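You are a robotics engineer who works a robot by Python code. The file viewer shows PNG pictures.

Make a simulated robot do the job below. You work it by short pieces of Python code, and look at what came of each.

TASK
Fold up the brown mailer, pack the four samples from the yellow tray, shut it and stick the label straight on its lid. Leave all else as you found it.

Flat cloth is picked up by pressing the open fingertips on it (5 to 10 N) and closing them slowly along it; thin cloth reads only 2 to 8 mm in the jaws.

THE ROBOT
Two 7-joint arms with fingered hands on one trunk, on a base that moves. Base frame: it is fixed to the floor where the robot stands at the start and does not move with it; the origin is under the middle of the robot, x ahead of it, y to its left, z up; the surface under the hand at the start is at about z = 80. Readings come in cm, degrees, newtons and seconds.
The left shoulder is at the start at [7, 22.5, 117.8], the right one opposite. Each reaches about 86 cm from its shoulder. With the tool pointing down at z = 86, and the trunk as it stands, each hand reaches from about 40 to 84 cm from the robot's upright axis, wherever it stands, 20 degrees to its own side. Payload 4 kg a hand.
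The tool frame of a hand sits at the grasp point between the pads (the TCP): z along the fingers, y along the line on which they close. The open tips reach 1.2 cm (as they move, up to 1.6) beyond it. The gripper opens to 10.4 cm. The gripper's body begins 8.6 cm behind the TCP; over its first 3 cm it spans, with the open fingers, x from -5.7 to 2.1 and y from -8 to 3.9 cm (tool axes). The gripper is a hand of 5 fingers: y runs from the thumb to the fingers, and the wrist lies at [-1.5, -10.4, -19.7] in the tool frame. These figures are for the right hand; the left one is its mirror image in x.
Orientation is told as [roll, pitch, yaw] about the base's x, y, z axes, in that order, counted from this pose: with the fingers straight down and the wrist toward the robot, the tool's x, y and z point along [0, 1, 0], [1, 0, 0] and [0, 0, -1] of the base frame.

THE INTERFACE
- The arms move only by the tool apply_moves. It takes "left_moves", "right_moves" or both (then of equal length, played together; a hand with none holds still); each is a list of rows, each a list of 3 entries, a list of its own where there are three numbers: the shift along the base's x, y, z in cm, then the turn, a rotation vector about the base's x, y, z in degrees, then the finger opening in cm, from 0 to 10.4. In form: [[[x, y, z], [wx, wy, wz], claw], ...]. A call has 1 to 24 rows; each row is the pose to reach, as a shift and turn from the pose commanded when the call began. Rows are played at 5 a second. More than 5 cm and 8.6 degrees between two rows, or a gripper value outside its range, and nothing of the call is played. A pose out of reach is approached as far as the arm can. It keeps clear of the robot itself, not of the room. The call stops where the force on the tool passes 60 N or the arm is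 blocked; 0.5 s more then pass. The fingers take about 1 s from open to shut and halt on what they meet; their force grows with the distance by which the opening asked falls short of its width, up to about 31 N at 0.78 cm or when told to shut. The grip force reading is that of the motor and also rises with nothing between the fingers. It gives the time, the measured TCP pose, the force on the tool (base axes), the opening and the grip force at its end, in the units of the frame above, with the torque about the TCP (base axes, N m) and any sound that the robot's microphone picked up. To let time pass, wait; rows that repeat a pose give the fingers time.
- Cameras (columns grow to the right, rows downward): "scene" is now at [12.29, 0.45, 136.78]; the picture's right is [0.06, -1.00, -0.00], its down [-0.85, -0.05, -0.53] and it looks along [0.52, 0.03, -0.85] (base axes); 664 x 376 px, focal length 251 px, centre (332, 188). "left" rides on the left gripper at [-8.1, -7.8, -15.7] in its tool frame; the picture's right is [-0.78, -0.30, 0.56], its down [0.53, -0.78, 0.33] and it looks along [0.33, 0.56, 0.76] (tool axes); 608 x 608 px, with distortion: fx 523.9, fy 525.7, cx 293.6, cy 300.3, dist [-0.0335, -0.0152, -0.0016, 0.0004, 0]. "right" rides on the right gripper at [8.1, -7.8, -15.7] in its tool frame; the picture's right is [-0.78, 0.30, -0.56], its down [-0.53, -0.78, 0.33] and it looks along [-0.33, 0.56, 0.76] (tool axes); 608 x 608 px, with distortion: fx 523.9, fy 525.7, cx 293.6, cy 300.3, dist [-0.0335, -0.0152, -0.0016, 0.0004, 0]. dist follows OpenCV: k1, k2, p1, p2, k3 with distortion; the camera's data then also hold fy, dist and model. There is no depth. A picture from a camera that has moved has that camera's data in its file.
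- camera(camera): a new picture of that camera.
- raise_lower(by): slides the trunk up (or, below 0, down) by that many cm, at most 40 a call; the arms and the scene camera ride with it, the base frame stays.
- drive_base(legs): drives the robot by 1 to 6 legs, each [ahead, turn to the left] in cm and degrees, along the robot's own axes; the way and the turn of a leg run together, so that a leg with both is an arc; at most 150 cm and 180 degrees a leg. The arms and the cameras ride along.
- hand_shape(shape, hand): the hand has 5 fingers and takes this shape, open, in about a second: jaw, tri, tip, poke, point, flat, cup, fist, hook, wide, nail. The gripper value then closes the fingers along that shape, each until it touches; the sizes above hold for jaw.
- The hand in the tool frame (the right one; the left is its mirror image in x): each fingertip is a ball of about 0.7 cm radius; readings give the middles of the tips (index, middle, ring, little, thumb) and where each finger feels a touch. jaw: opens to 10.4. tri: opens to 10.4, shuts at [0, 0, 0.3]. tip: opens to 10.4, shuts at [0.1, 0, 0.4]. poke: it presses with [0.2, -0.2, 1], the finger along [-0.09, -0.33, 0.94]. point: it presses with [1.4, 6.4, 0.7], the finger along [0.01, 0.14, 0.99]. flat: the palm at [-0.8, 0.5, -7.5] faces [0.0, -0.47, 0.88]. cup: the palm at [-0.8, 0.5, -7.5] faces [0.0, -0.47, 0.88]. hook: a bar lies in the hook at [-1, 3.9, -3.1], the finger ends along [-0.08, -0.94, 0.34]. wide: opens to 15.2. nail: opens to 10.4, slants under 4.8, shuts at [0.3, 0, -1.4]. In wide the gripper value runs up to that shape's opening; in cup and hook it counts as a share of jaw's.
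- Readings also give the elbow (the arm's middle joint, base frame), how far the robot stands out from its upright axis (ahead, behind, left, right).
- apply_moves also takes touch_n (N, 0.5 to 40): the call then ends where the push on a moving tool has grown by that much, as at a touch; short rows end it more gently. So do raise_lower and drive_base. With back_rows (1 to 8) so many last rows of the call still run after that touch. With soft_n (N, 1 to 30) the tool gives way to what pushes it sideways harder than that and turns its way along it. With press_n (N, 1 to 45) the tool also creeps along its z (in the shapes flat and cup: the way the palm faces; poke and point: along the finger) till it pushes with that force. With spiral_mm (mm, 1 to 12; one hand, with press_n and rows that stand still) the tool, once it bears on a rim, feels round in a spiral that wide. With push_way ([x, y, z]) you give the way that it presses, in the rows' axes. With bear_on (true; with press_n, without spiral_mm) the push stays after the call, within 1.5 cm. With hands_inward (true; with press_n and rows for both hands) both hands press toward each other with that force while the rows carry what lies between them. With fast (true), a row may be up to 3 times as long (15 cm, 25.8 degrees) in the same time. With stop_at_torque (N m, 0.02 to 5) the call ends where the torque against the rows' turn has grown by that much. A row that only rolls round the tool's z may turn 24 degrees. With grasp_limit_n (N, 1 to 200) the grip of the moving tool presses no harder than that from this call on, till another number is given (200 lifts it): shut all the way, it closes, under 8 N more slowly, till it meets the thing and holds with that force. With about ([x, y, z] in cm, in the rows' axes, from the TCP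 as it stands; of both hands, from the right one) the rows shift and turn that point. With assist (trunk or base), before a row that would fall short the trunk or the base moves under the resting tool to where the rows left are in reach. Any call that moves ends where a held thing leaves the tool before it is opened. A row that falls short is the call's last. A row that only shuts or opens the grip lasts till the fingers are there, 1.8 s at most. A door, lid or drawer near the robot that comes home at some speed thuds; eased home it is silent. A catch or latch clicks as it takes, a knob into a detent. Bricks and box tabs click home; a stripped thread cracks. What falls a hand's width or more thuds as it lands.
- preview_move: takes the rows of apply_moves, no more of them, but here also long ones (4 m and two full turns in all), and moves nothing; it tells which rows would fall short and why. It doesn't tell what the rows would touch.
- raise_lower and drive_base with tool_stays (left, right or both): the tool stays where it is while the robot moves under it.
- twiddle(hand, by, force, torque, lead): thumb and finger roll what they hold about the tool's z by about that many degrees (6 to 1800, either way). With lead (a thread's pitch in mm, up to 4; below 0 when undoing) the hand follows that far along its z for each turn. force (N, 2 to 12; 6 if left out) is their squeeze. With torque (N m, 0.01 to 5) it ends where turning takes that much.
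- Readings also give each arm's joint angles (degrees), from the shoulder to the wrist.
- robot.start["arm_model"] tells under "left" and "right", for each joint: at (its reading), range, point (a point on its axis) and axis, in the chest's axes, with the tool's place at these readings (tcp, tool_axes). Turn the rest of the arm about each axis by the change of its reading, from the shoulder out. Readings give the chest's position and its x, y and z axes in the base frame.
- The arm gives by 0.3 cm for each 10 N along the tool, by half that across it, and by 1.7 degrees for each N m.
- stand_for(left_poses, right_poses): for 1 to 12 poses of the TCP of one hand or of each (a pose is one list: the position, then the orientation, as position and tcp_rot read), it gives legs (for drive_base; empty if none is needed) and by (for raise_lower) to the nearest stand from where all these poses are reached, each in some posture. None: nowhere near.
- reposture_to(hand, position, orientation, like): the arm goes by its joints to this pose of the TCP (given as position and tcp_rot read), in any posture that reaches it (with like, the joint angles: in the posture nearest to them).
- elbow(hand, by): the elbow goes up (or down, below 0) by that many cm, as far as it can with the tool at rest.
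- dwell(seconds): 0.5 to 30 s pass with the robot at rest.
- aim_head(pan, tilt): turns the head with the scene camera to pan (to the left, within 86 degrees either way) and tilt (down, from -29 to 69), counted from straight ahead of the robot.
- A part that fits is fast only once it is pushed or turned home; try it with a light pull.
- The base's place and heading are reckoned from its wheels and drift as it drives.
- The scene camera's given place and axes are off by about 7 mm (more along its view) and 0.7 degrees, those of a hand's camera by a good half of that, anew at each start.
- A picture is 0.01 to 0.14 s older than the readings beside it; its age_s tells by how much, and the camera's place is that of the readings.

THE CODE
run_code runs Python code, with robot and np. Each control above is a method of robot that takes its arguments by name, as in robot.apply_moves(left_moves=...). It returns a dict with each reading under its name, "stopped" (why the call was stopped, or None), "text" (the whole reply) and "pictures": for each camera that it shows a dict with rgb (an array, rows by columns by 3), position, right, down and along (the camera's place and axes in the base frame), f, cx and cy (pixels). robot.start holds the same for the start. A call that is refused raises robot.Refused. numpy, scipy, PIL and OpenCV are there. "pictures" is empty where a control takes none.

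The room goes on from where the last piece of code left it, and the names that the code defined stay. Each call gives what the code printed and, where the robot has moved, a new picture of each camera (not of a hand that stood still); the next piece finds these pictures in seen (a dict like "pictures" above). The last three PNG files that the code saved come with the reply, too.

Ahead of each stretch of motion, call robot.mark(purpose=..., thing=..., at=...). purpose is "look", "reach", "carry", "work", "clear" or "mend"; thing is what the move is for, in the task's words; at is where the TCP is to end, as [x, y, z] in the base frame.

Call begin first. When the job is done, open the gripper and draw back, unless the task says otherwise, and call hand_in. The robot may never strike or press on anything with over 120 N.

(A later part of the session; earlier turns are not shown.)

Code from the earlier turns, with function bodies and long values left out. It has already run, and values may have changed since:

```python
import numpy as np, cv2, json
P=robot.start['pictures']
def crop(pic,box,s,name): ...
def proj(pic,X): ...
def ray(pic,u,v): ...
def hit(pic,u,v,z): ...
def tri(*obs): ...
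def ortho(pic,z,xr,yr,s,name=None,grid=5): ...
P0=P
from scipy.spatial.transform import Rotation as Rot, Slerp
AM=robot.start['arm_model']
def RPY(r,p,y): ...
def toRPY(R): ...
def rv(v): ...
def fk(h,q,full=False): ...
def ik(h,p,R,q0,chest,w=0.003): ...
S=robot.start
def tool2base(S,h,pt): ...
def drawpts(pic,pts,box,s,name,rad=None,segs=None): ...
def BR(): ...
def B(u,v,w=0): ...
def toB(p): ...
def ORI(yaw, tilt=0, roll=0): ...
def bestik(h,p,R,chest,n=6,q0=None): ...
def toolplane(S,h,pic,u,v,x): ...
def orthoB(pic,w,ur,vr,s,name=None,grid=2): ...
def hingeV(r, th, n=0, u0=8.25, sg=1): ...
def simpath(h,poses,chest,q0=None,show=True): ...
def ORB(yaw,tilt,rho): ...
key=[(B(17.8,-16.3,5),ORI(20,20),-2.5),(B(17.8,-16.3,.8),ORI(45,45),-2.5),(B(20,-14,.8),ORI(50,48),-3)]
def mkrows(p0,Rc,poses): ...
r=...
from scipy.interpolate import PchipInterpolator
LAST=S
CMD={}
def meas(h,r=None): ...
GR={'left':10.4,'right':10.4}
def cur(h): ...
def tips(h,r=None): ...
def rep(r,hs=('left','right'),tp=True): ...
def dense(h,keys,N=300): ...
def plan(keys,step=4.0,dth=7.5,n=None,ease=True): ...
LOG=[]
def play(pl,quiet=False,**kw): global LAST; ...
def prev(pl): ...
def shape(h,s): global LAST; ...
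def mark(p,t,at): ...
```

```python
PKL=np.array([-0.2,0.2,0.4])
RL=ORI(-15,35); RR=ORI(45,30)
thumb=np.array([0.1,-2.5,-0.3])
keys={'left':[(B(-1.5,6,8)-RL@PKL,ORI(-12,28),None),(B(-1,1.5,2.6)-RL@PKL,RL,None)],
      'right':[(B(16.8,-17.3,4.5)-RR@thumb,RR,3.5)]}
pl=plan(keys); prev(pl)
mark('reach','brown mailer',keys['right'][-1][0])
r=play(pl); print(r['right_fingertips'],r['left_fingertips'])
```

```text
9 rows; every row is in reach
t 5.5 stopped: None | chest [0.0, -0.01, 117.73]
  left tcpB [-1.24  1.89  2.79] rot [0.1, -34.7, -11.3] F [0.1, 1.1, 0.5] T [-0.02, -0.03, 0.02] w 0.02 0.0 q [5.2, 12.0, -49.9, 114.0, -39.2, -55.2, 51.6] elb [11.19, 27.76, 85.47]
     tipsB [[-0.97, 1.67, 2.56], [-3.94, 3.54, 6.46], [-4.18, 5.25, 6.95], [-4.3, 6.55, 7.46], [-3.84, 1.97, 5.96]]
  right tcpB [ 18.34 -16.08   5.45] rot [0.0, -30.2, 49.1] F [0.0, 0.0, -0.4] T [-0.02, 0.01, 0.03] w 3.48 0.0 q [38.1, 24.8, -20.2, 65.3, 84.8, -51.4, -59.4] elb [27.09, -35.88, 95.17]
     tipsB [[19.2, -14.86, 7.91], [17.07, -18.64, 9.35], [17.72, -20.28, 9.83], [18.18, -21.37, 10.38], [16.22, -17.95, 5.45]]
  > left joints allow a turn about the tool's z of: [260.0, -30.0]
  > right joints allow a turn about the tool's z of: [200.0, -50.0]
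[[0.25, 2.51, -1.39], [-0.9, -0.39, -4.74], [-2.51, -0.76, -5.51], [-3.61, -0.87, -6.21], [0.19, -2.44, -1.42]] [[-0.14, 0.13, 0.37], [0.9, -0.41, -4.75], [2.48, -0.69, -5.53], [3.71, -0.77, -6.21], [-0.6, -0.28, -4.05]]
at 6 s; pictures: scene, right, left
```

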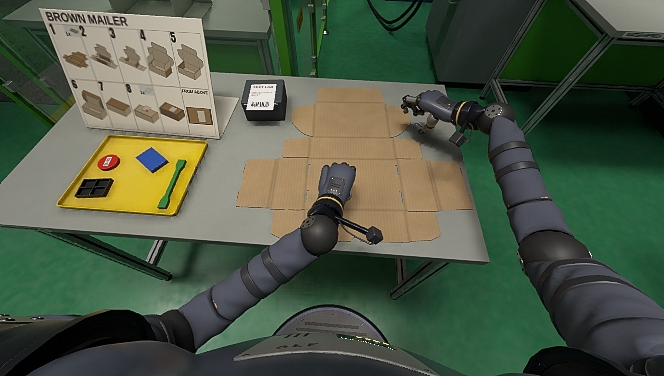

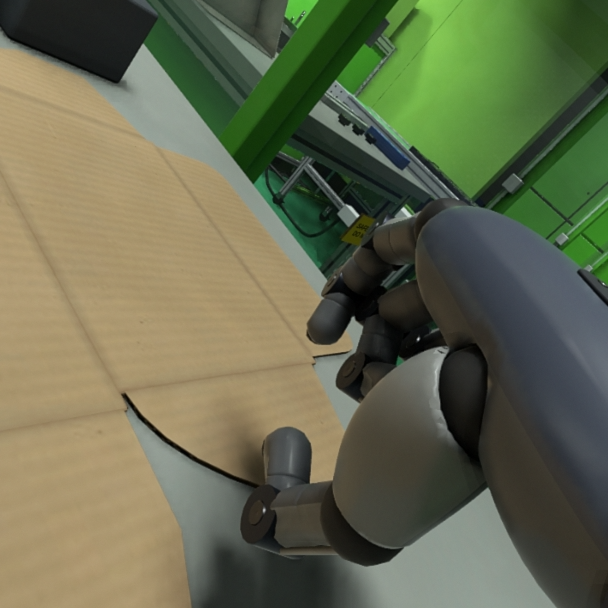

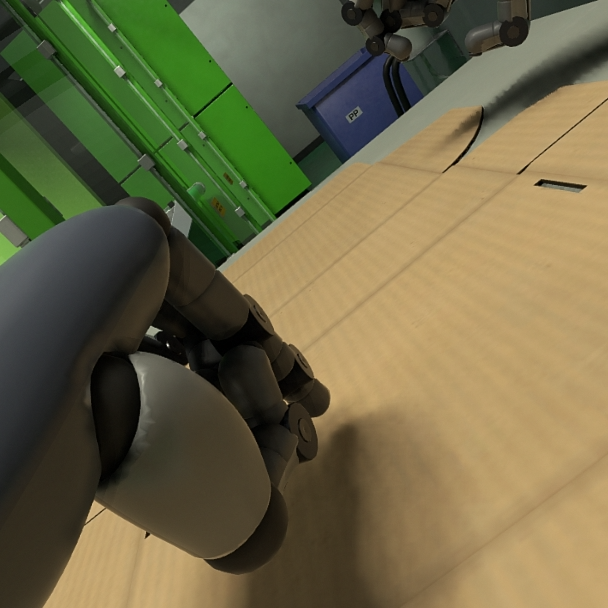

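```python
P1=dict(seen); S1=LAST
crop(P1['left'],(330,0,608,210),5,'a.png')
crop(P1['right'],(90,330,370,608),4.5,'b.png')
crop(P1['scene'],(130,50,300,150),8,'c.png')
for n,(u,v,x) in {'tip':(287,449,0.19),'IPcap':(257,513,0.95),'IPc':(270,518,0),'MCP':(345,520,0)}.items():
    print(n,toolplane(S1,'right',P1['right'],u,v,x))
```

```text
tip [ 0.19 -1.92 -1.16]
IPcap [ 0.95 -4.32 -2.04]
IPc [ 0.   -4.08 -1.15]
MCP [ 0.   -4.18 -4.79]
at 6 s; pictures: a.png, b.png, c.png
```

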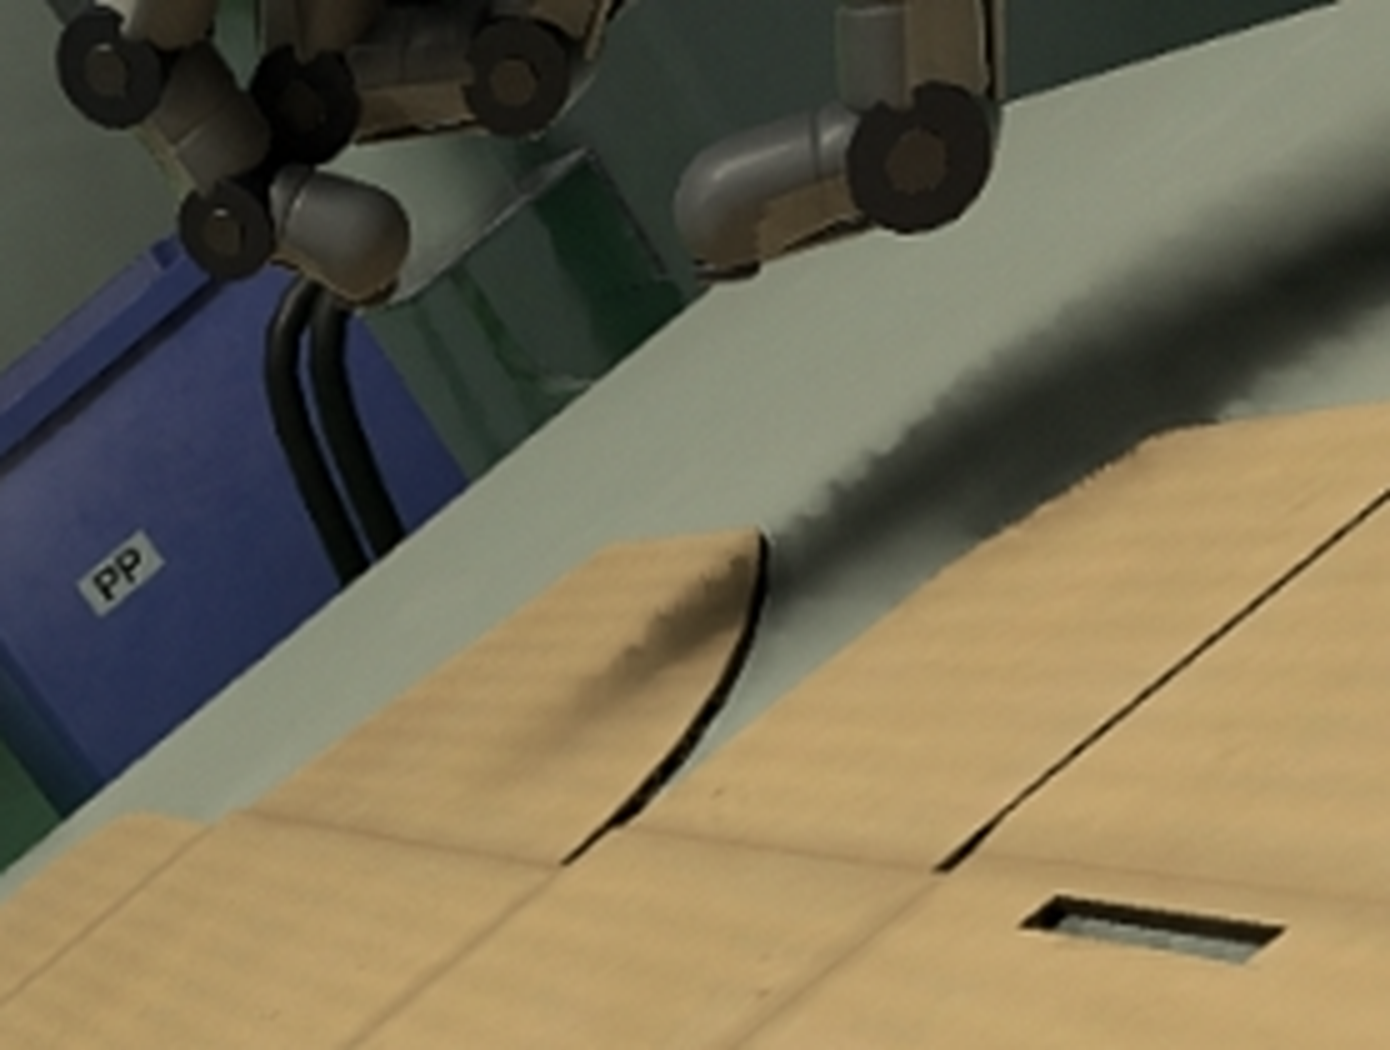

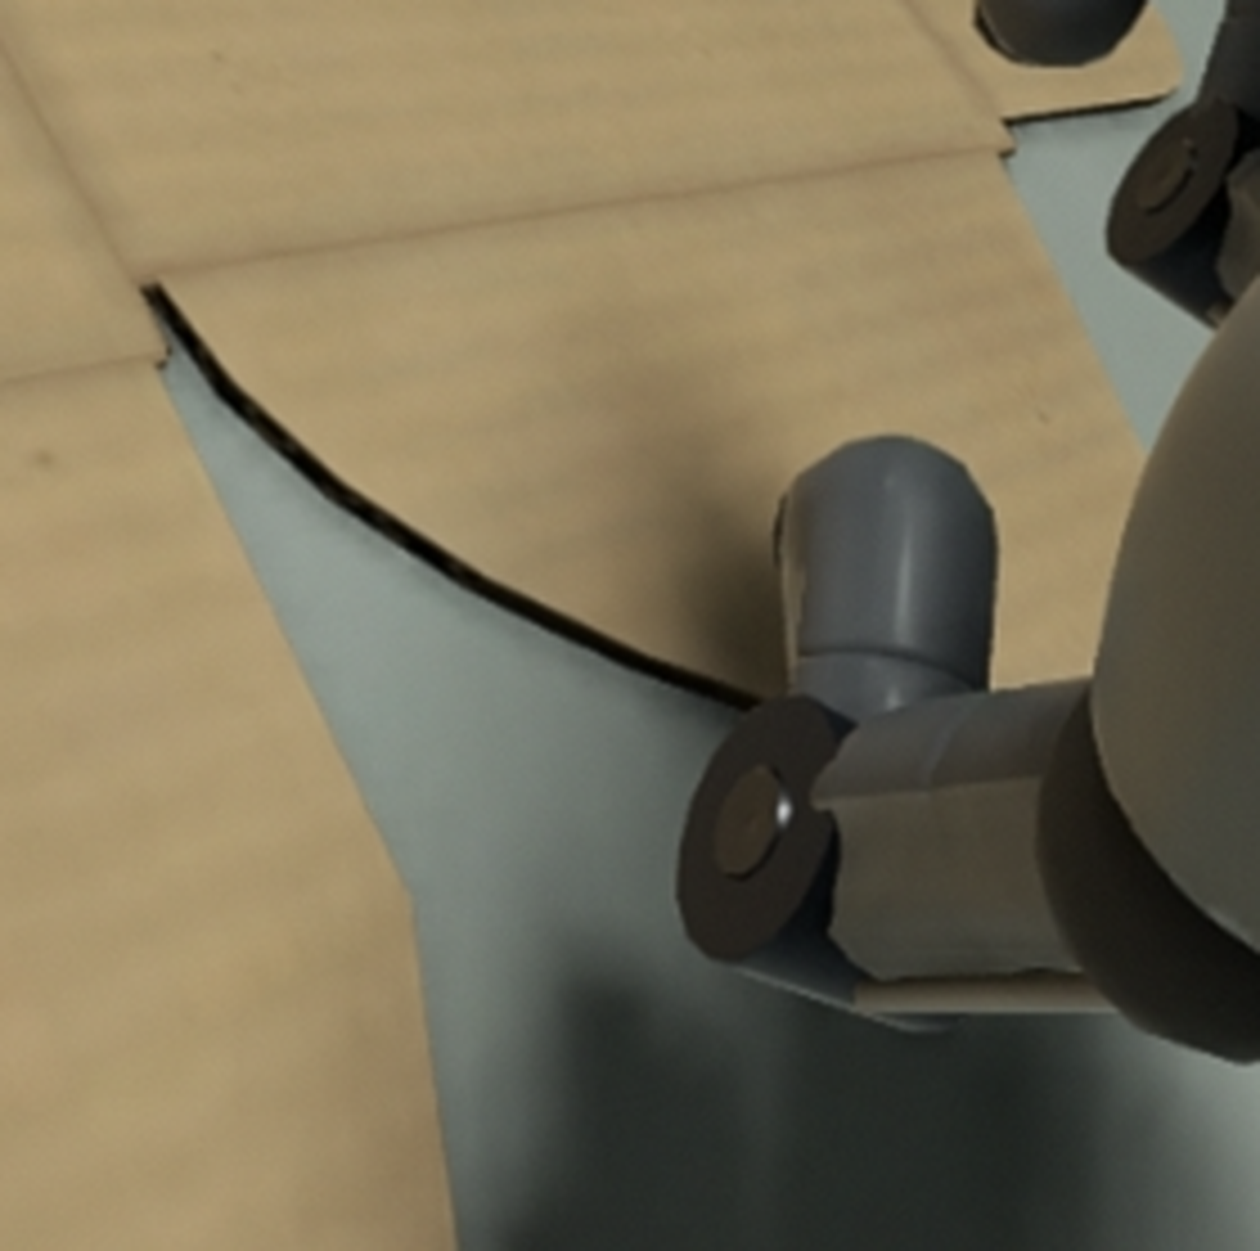

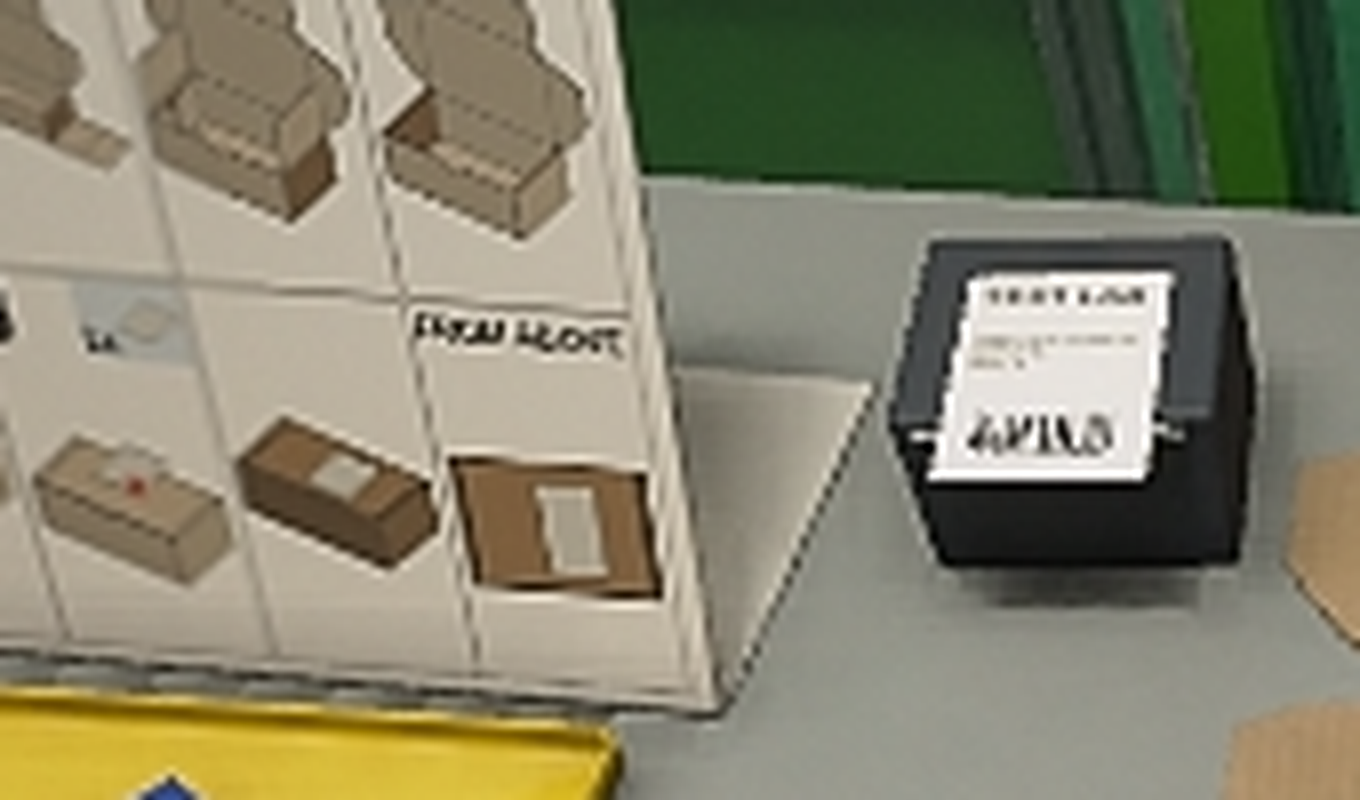

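```python
def px(x0,y0,s,a,b): return (x0+a/s-.5,y0+b/s-.5)
obs={'dustB':[(P0['right'],*px(0,0,4,1070,435)),(P1['left'],*px(330,0,5,760,528))],
'dustA':[(P0['right'],*px(0,0,4,1128,297)),(P1['left'],*px(330,0,5,605,547))],
'lidR':[(P0['right'],*px(0,0,4,700,423)),(P1['left'],*px(330,0,5,563,861)),(P1['right'],*px(90,330,4.5,155,285))],
'lidRfar':[(P0['right'],*px(0,0,4,927,43)),(P1['left'],*px(330,0,5,235,810)),(P1['right'],*px(90,330,4.5,1013,148))],
'corner_br':[(P0['right'],*px(0,0,4,574,717)),(P1['left'],*px(330,0,5,935,870))],
'slot':[(P0['right'],*px(0,0,4,497,787)),(P1['left'],*px(330,0,5,1020,926))],
'earcham':[(P0['right'],*px(0,0,4,925,607)),(P1['left'],*px(330,0,5,1150,437)),(P1['right'],*px(90,330,4.5,413,895))]}
for k,o in obs.items():
    X,res=tri(*o); print(k,toB(X).round(2),np.round(res,2), 'RR' if len(o)<3 else toB(tri(o[0],o[2])[0]).round(2))
crop(P1['right'],(0,0,360,380),3.6,'a.png')
crop(P0['left'],(60,60,290,260),6,'b.png')
crop(seen['left'],(60,60,290,260),3,'c.png')
```

```text
dustB [ 23.18 -19.1    0.31] [0.32 0.32] RR
dustA [ 28.8  -19.     0.35] [0.3 0.3] RR
lidR [ 16.28 -11.71   0.5 ] [0.16 0.38 0.23] [ 16.33 -11.58   0.64]
lidRfar [ 31.55 -11.62   0.55] [0.2  0.38 0.19] [ 31.58 -11.5    0.7 ]
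corner_br [  8.12 -12.55   0.28] [0.25 0.25] RR
slot [  5.82 -12.01   0.25] [0.26 0.26] RR
earcham [ 13.63 -18.08   1.73] [1.15 1.96 0.88] [ 15.46 -17.37   0.84]
at 6 s; pictures: a.png, b.png, c.png
```

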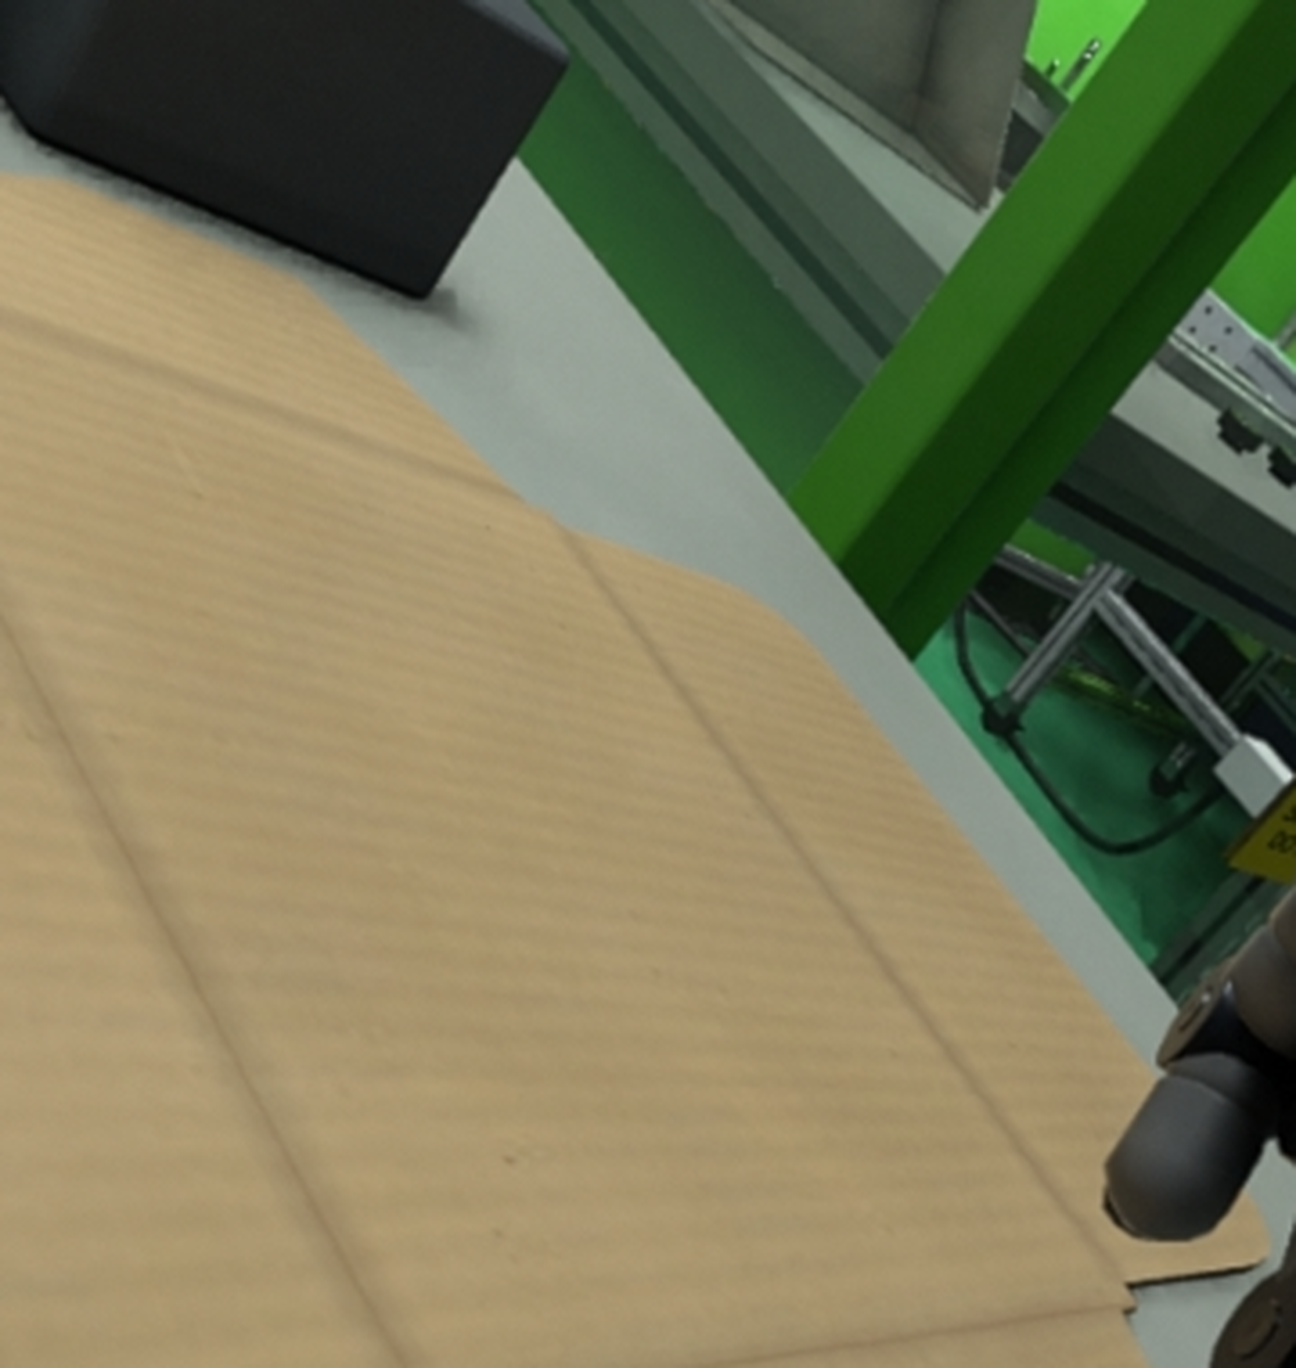

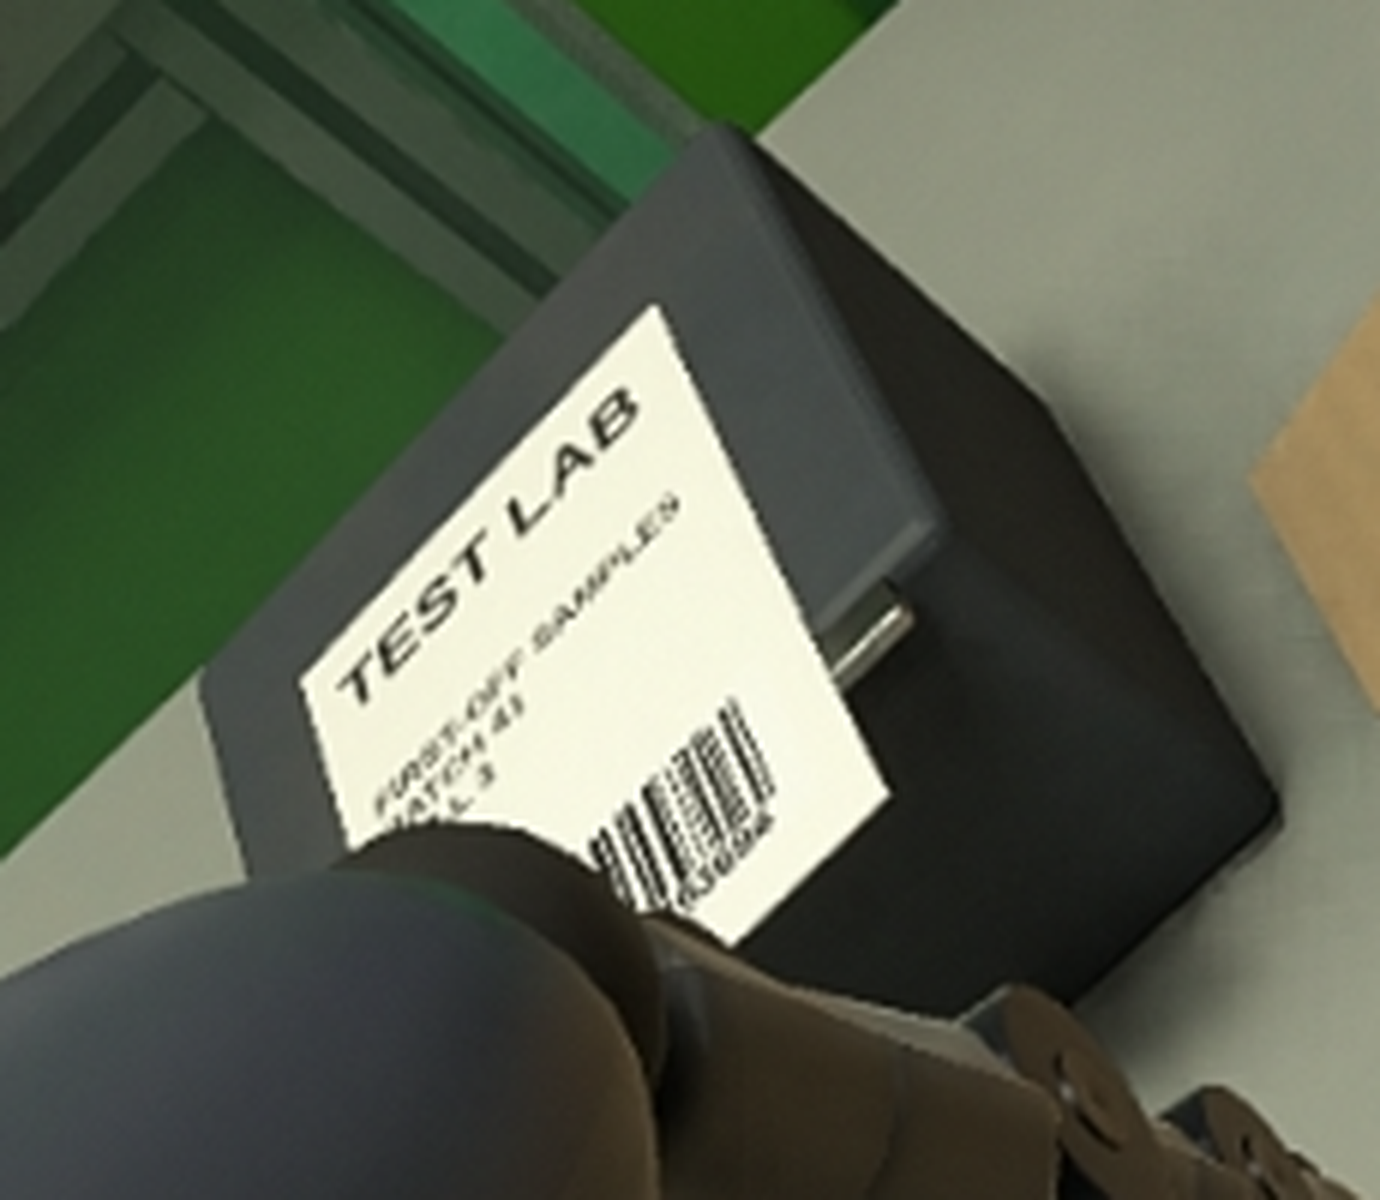

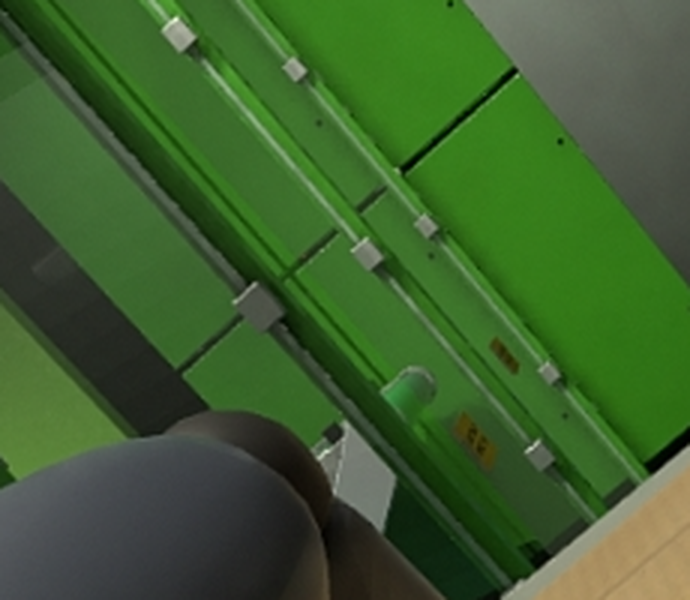

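```python
def rel(h,d,R=None,g=None):
    p,Rc=cur(h); return (p+BR()@np.array(d,float),Rc if R is None else R,g)
mark('work','brown mailer',rel('left',[0,0,-1.7])[0])
r=play(plan({'left':[rel('left',[0,0,-2.6])]},step=0.35,ease=False),touch_n=3)
```

```text
t 7.6 stopped: stopped in row 8 (left hand): the force on the tool changed by as much as was asked; the commanded pose now lies on the row's line, as far along as the tool got | chest [-0.03, -0.02, 117.73]
  left tcpB [-1.37  1.73  1.07] rot [0.1, -34.8, -11.3] F [0.0, 0.0, 1.7] T [0.01, -0.01, 0.01] w 0.02 0.0 q [4.0, 11.7, -49.7, 111.4, -41.5, -52.6, 53.8] elb [10.44, 27.8, 85.0]
     tipsB [[-1.1, 1.51, 0.84], [-4.08, 3.38, 4.74], [-4.32, 5.09, 5.22], [-4.44, 6.39, 5.74], [-3.98, 1.81, 4.23]]
  > left_touch: [[-0.23, -0.22, 0.83], -, -, -, -]
  > left joints allow a turn about the tool's z of: [240.0, -30.0]
  > stopped in row 8 (left hand): the force on the tool changed by as much as was asked; the commanded pose now lies on the row's line, as far along as the tool got
at 8 s; pictures: scene, left
```

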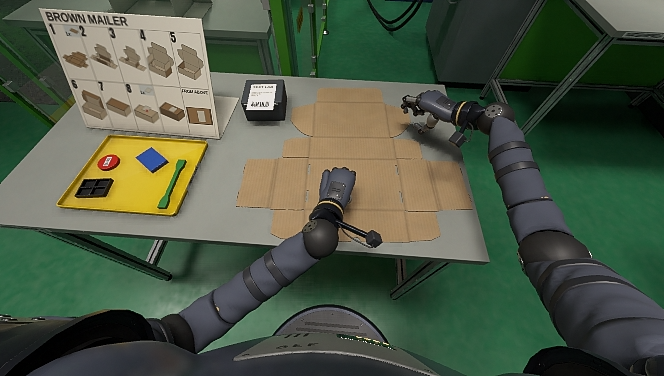

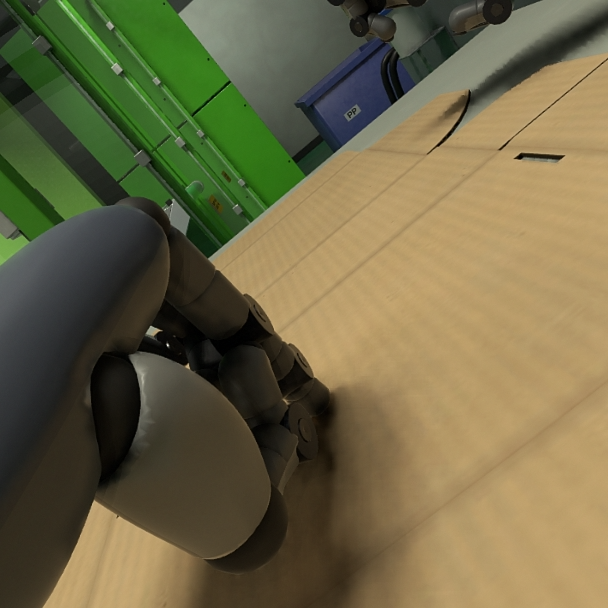

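```python
def hold(h,n=2,**kw):
    p,R=cur(h); return play({h:[(p,R,GR[h])]*n},**kw)
r=hold('left',5,press_n=12,bear_on=True,push_way=[0,0,-1])
orthoB(P1['right'],0.2,(10,28),(-24,-6),45,'a.png',1);
orthoB(P0['right'],0.2,(10,28),(-24,-6),45,'b.png',1);
```

```text
t 8.8 stopped: None | chest [-0.16, -0.12, 117.76]
  left tcpB [-1.43  1.68  0.87] rot [-0.2, -35.5, -11.1] F [-0.3, 1.3, 11.7] T [-0.02, -0.03, 0.0] w 0.02 0.0 q [3.5, 11.6, -49.6, 110.9, -42.8, -51.5, 54.9] elb [10.27, 27.77, 85.4]
     tipsB [[-1.16, 1.45, 0.74], [-4.18, 3.36, 4.5], [-4.43, 5.07, 4.96], [-4.56, 6.38, 5.47], [-4.08, 1.78, 4.01]]
  > left_mean force: [-0.72, 1.13, 8.45]
  > left_still pressing with: 12
  > left_touch: [[-0.23, -0.08, 0.67], -, -, -, -]
  > right_mean force: [-0.19, -0.1, 0.06]
  > left joints allow a turn about the tool's z of: [120.0, -30.0]
at 9 s; pictures: scene, a.png, b.png
```

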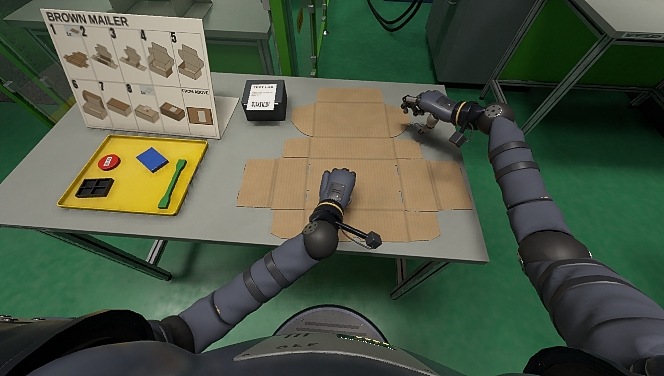

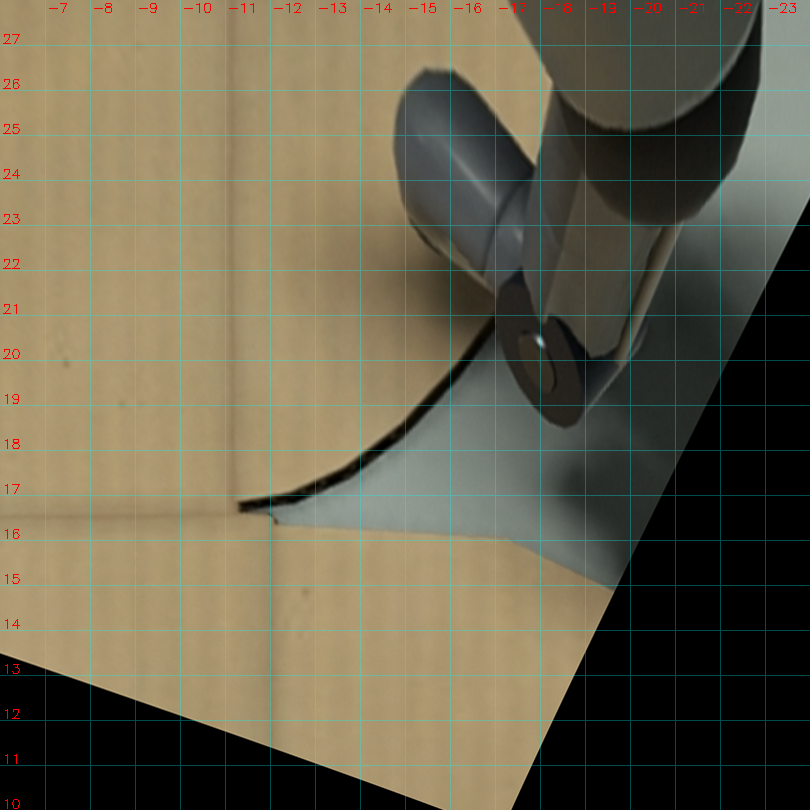

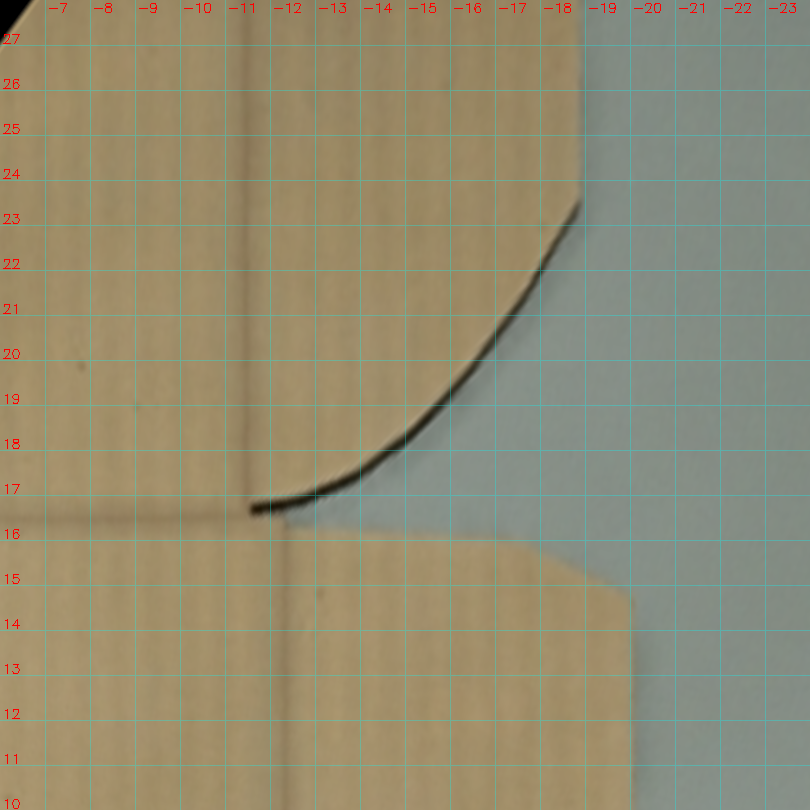

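```python
TN=np.array([0.19,-2.44,-1.42])
RR=ORI(48,6)
k=[(B(18.3,-17.3,1.6)-RR@TN,RR,3.5)]
pl=plan({'right':k}); prev(pl)
mark('reach','brown mailer',B(18.3,-17.3,0.8)-RR@TN)
play(pl,quiet=True)
r=play(plan({'right':[rel('right',[0,0,-1.3])]},step=0.22,ease=False),touch_n=1.5)
```

```text
5 rows; every row is in reach
t 12.6 stopped: stopped in row 6 (right hand): the force on the tool changed by as much as was asked; the commanded pose now lies on the row's line, as far along as the tool got | chest [-0.17, -0.11, 117.75]
  right tcpB [ 20.08 -15.66  -0.47] rot [0.1, -6.2, 51.9] F [0.4, -0.5, 0.4] T [-0.02, -0.02, -0.01] w 3.48 0.0 q [54.2, 17.5, -33.8, 41.9, 70.7, -59.4, -54.4] elb [33.8, -31.15, 100.46]
     tipsB [[21.46, -13.75, 1.18], [20.15, -16.94, 4.2], [21.05, -18.35, 4.92], [21.75, -19.22, 5.6], [18.21, -17.45, 0.68]]
  > left_still pressing with: 12
  > left_touch: [[-0.27, 0.03, 0.85], -, -, -, -]
  > right_touch: [-, -, -, -, [-0.22, -2.79, -0.71]]
  > right joints allow a turn about the tool's z of: [130.0, -10.0]
  > stopped in row 6 (right hand): the force on the tool changed by as much as was asked; the commanded pose now lies on the row's line, as far along as the tool got
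at 13 s; pictures: scene, right
```

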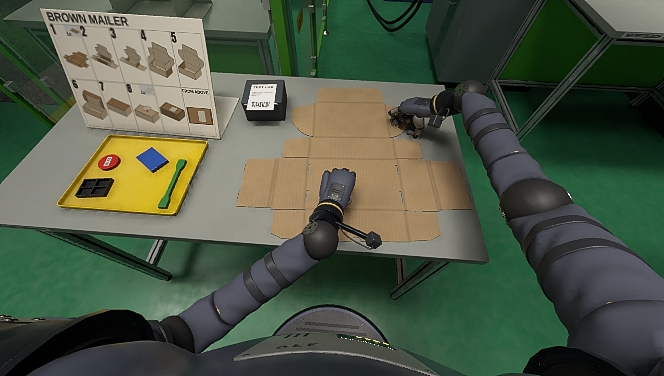

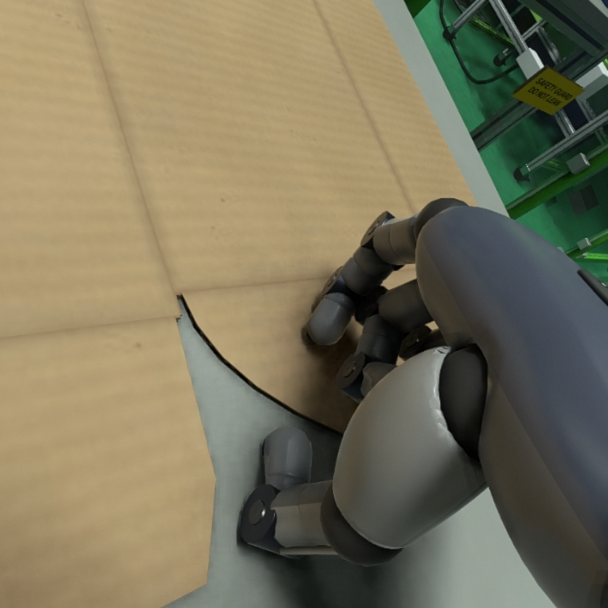

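```python
RR=ORI(48,9)
k=[(B(18.5,-17.1,1.7)-RR@np.array([0.15,-3.3,-1.0]),RR,5.4)]
mark('reach','brown mailer',k[0][0])
r=play(plan({'right':k},n=3)); print(r['right_fingertips'])
pic=r['pictures']['right']; crop(pic,(180,330,400,600),4.5,'a.png')
crop(robot.camera(camera='left')['pictures']['left'],(380,0,608,200),6,'b.png')
```

```text
t 13.7 stopped: None | chest [-0.12, 0.08, 117.78]
  right tcpB [ 20.95 -14.73   1.19] rot [0.0, -9.1, 52.0] F [-0.4, 0.1, -0.3] T [0.0, 0.0, -0.03] w 5.36 0.0 q [54.4, 17.2, -32.6, 43.1, 71.5, -58.9, -54.4] elb [34.1, -31.16, 100.5]
     tipsB [[23.03, -12.33, 2.76], [20.86, -16.17, 5.81], [21.74, -17.61, 6.51], [22.41, -18.5, 7.18], [18.57, -17.43, 1.61]]
  > left_still pressing with: 12
  > left_touch: [[-0.2, -0.28, 0.64], -, -, -, -]
  > right joints allow a turn about the tool's z of: [130.0, -10.0]
[[0.05, 3.38, -1.05], [-0.9, -0.39, -4.74], [-2.51, -0.76, -5.51], [-3.61, -0.87, -6.21], [-0.03, -3.49, -0.98]]
Traceback (most recent call last):
  File "code17", line 6, in <module>
    pic=r['pictures']['right']; crop(pic,(180,330,400,600),4.5,'a.png')
        ~~~~~~~~~~~~~^^^^^^^^^
KeyError: 'right'
at 14 s; pictures: scene, right
```

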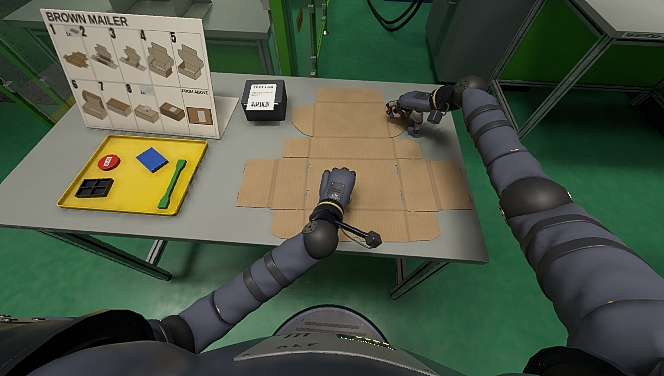

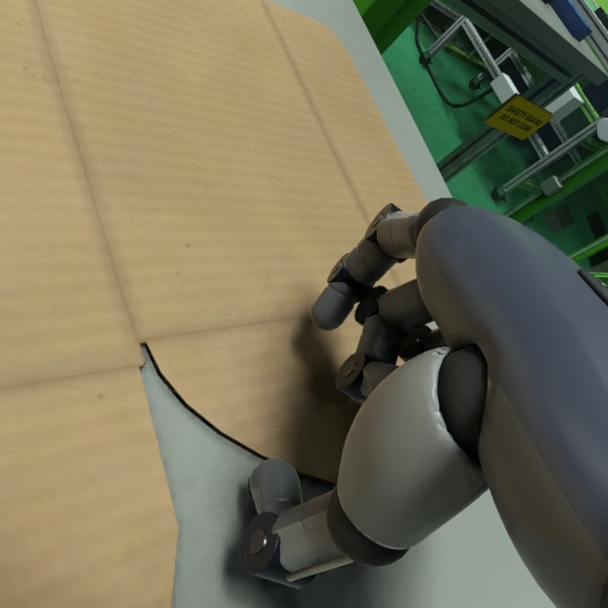

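```python
def cam(c): return robot.camera(camera=c)['pictures'][c]
print(toolplane(LAST,'right',seen['right'],257,541,0.8))
TN=np.array([-0.03,-3.49,-0.98]); RR=ORI(48,5)
mark('reach','brown mailer',B(18.5,-17.2,0.8)-RR@TN)
r=play(plan({'right':[(B(18.5,-17.2,1.2)-RR@TN,RR,5.4),(B(18.5,-17.2,0.4)-RR@TN,RR,5.4)]},step=0.25,ease=False),touch_n=1.5)
print(r['right_fingertips'])
```

```text
[ 0.8  -5.38 -2.4 ]
t 15.6 stopped: stopped in row 7 (right hand): the force on the tool changed by as much as was asked; the commanded pose now lies on the row's line, as far along as the tool got | chest [-0.15, 0.09, 117.78]
  right tcpB [ 20.9  -14.55   0.19] rot [-0.2, -5.0, 52.0] F [-0.8, 0.1, 0.1] T [-0.02, -0.01, 0.02] w 5.38 0.0 q [56.5, 15.4, -34.7, 39.3, 69.0, -59.5, -53.4] elb [34.79, -30.16, 101.31]
     tipsB [[23.04, -12.07, 1.53], [21.03, -15.74, 4.88], [21.93, -17.14, 5.62], [22.64, -17.99, 6.31], [18.49, -17.22, 0.92]]
  > left_still pressing with: 12
  > left_touch: [[-0.24, -0.11, 0.67], -, -, -, -]
  > right joints allow a turn about the tool's z of: [120.0, -10.0]
  > stopped in row 7 (right hand): the force on the tool changed by as much as was asked; the commanded pose now lies on the row's line, as far along as the tool got
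[[0.05, 3.38, -1.05], [-0.9, -0.39, -4.74], [-2.51, -0.76, -5.51], [-3.61, -0.87, -6.21], [0.01, -3.52, -1.04]]
at 16 s; pictures: scene, right
```

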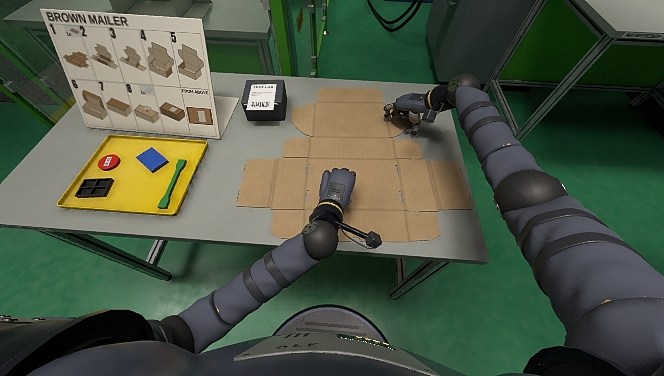

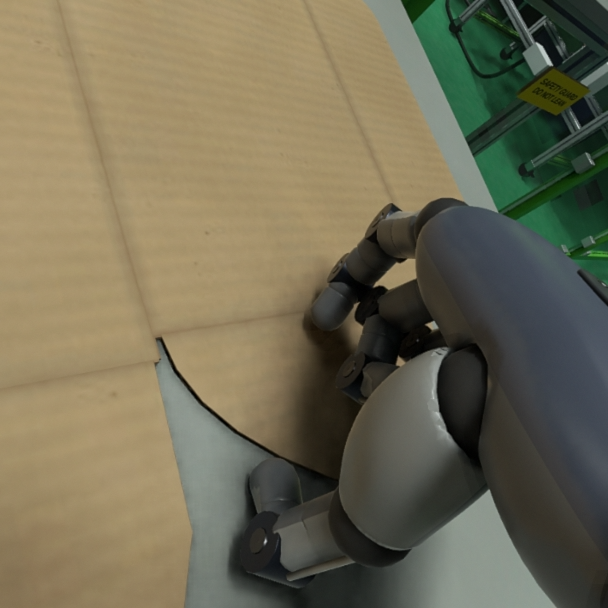

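```python
hd=np.array([np.cos(np.radians(50)),np.sin(np.radians(50)),0])
k=[rel('right',hd*2.2+[0,0,-0.08])]
mark('work','brown mailer',k[0][0])
r=play(plan({'right':k},step=0.25,ease=False),press_n=2.5,push_way=[0,0,-1],touch_n=8); print(r['right_fingertips'])
crop(cam('right'),(130,280,400,600),4,'a.png')
crop(cam('left'),(380,0,608,200),6,'b.png')
```

```text
t 17.9 stopped: None | chest [-0.2, 0.01, 117.74]
  right tcpB [ 22.2  -13.1    0.22] rot [-0.1, -4.9, 52.0] F [-3.0, -2.9, 3.5] T [-0.11, 0.06, -0.01] w 5.4 0.1 q [60.2, 11.2, -34.7, 30.8, 68.8, -57.9, -56.3] elb [36.11, -28.14, 103.17]
     tipsB [[24.35, -10.63, 1.55], [22.34, -14.29, 4.91], [23.25, -15.69, 5.65], [23.95, -16.55, 6.34], [19.68, -15.9, 0.91]]
  > left_still pressing with: 12
  > left_touch: [[-0.22, -0.29, 0.59], -, -, -, -]
  > right_touch: [-, -, -, -, [-0.09, -3.19, -0.27]]
  > right joints allow a turn about the tool's z of: [120.0, 0.0]
[[0.05, 3.38, -1.05], [-0.9, -0.39, -4.74], [-2.51, -0.76, -5.51], [-3.61, -0.87, -6.21], [0.02, -3.69, -1.01]]
at 18 s; pictures: scene, right, a.png, b.png
```

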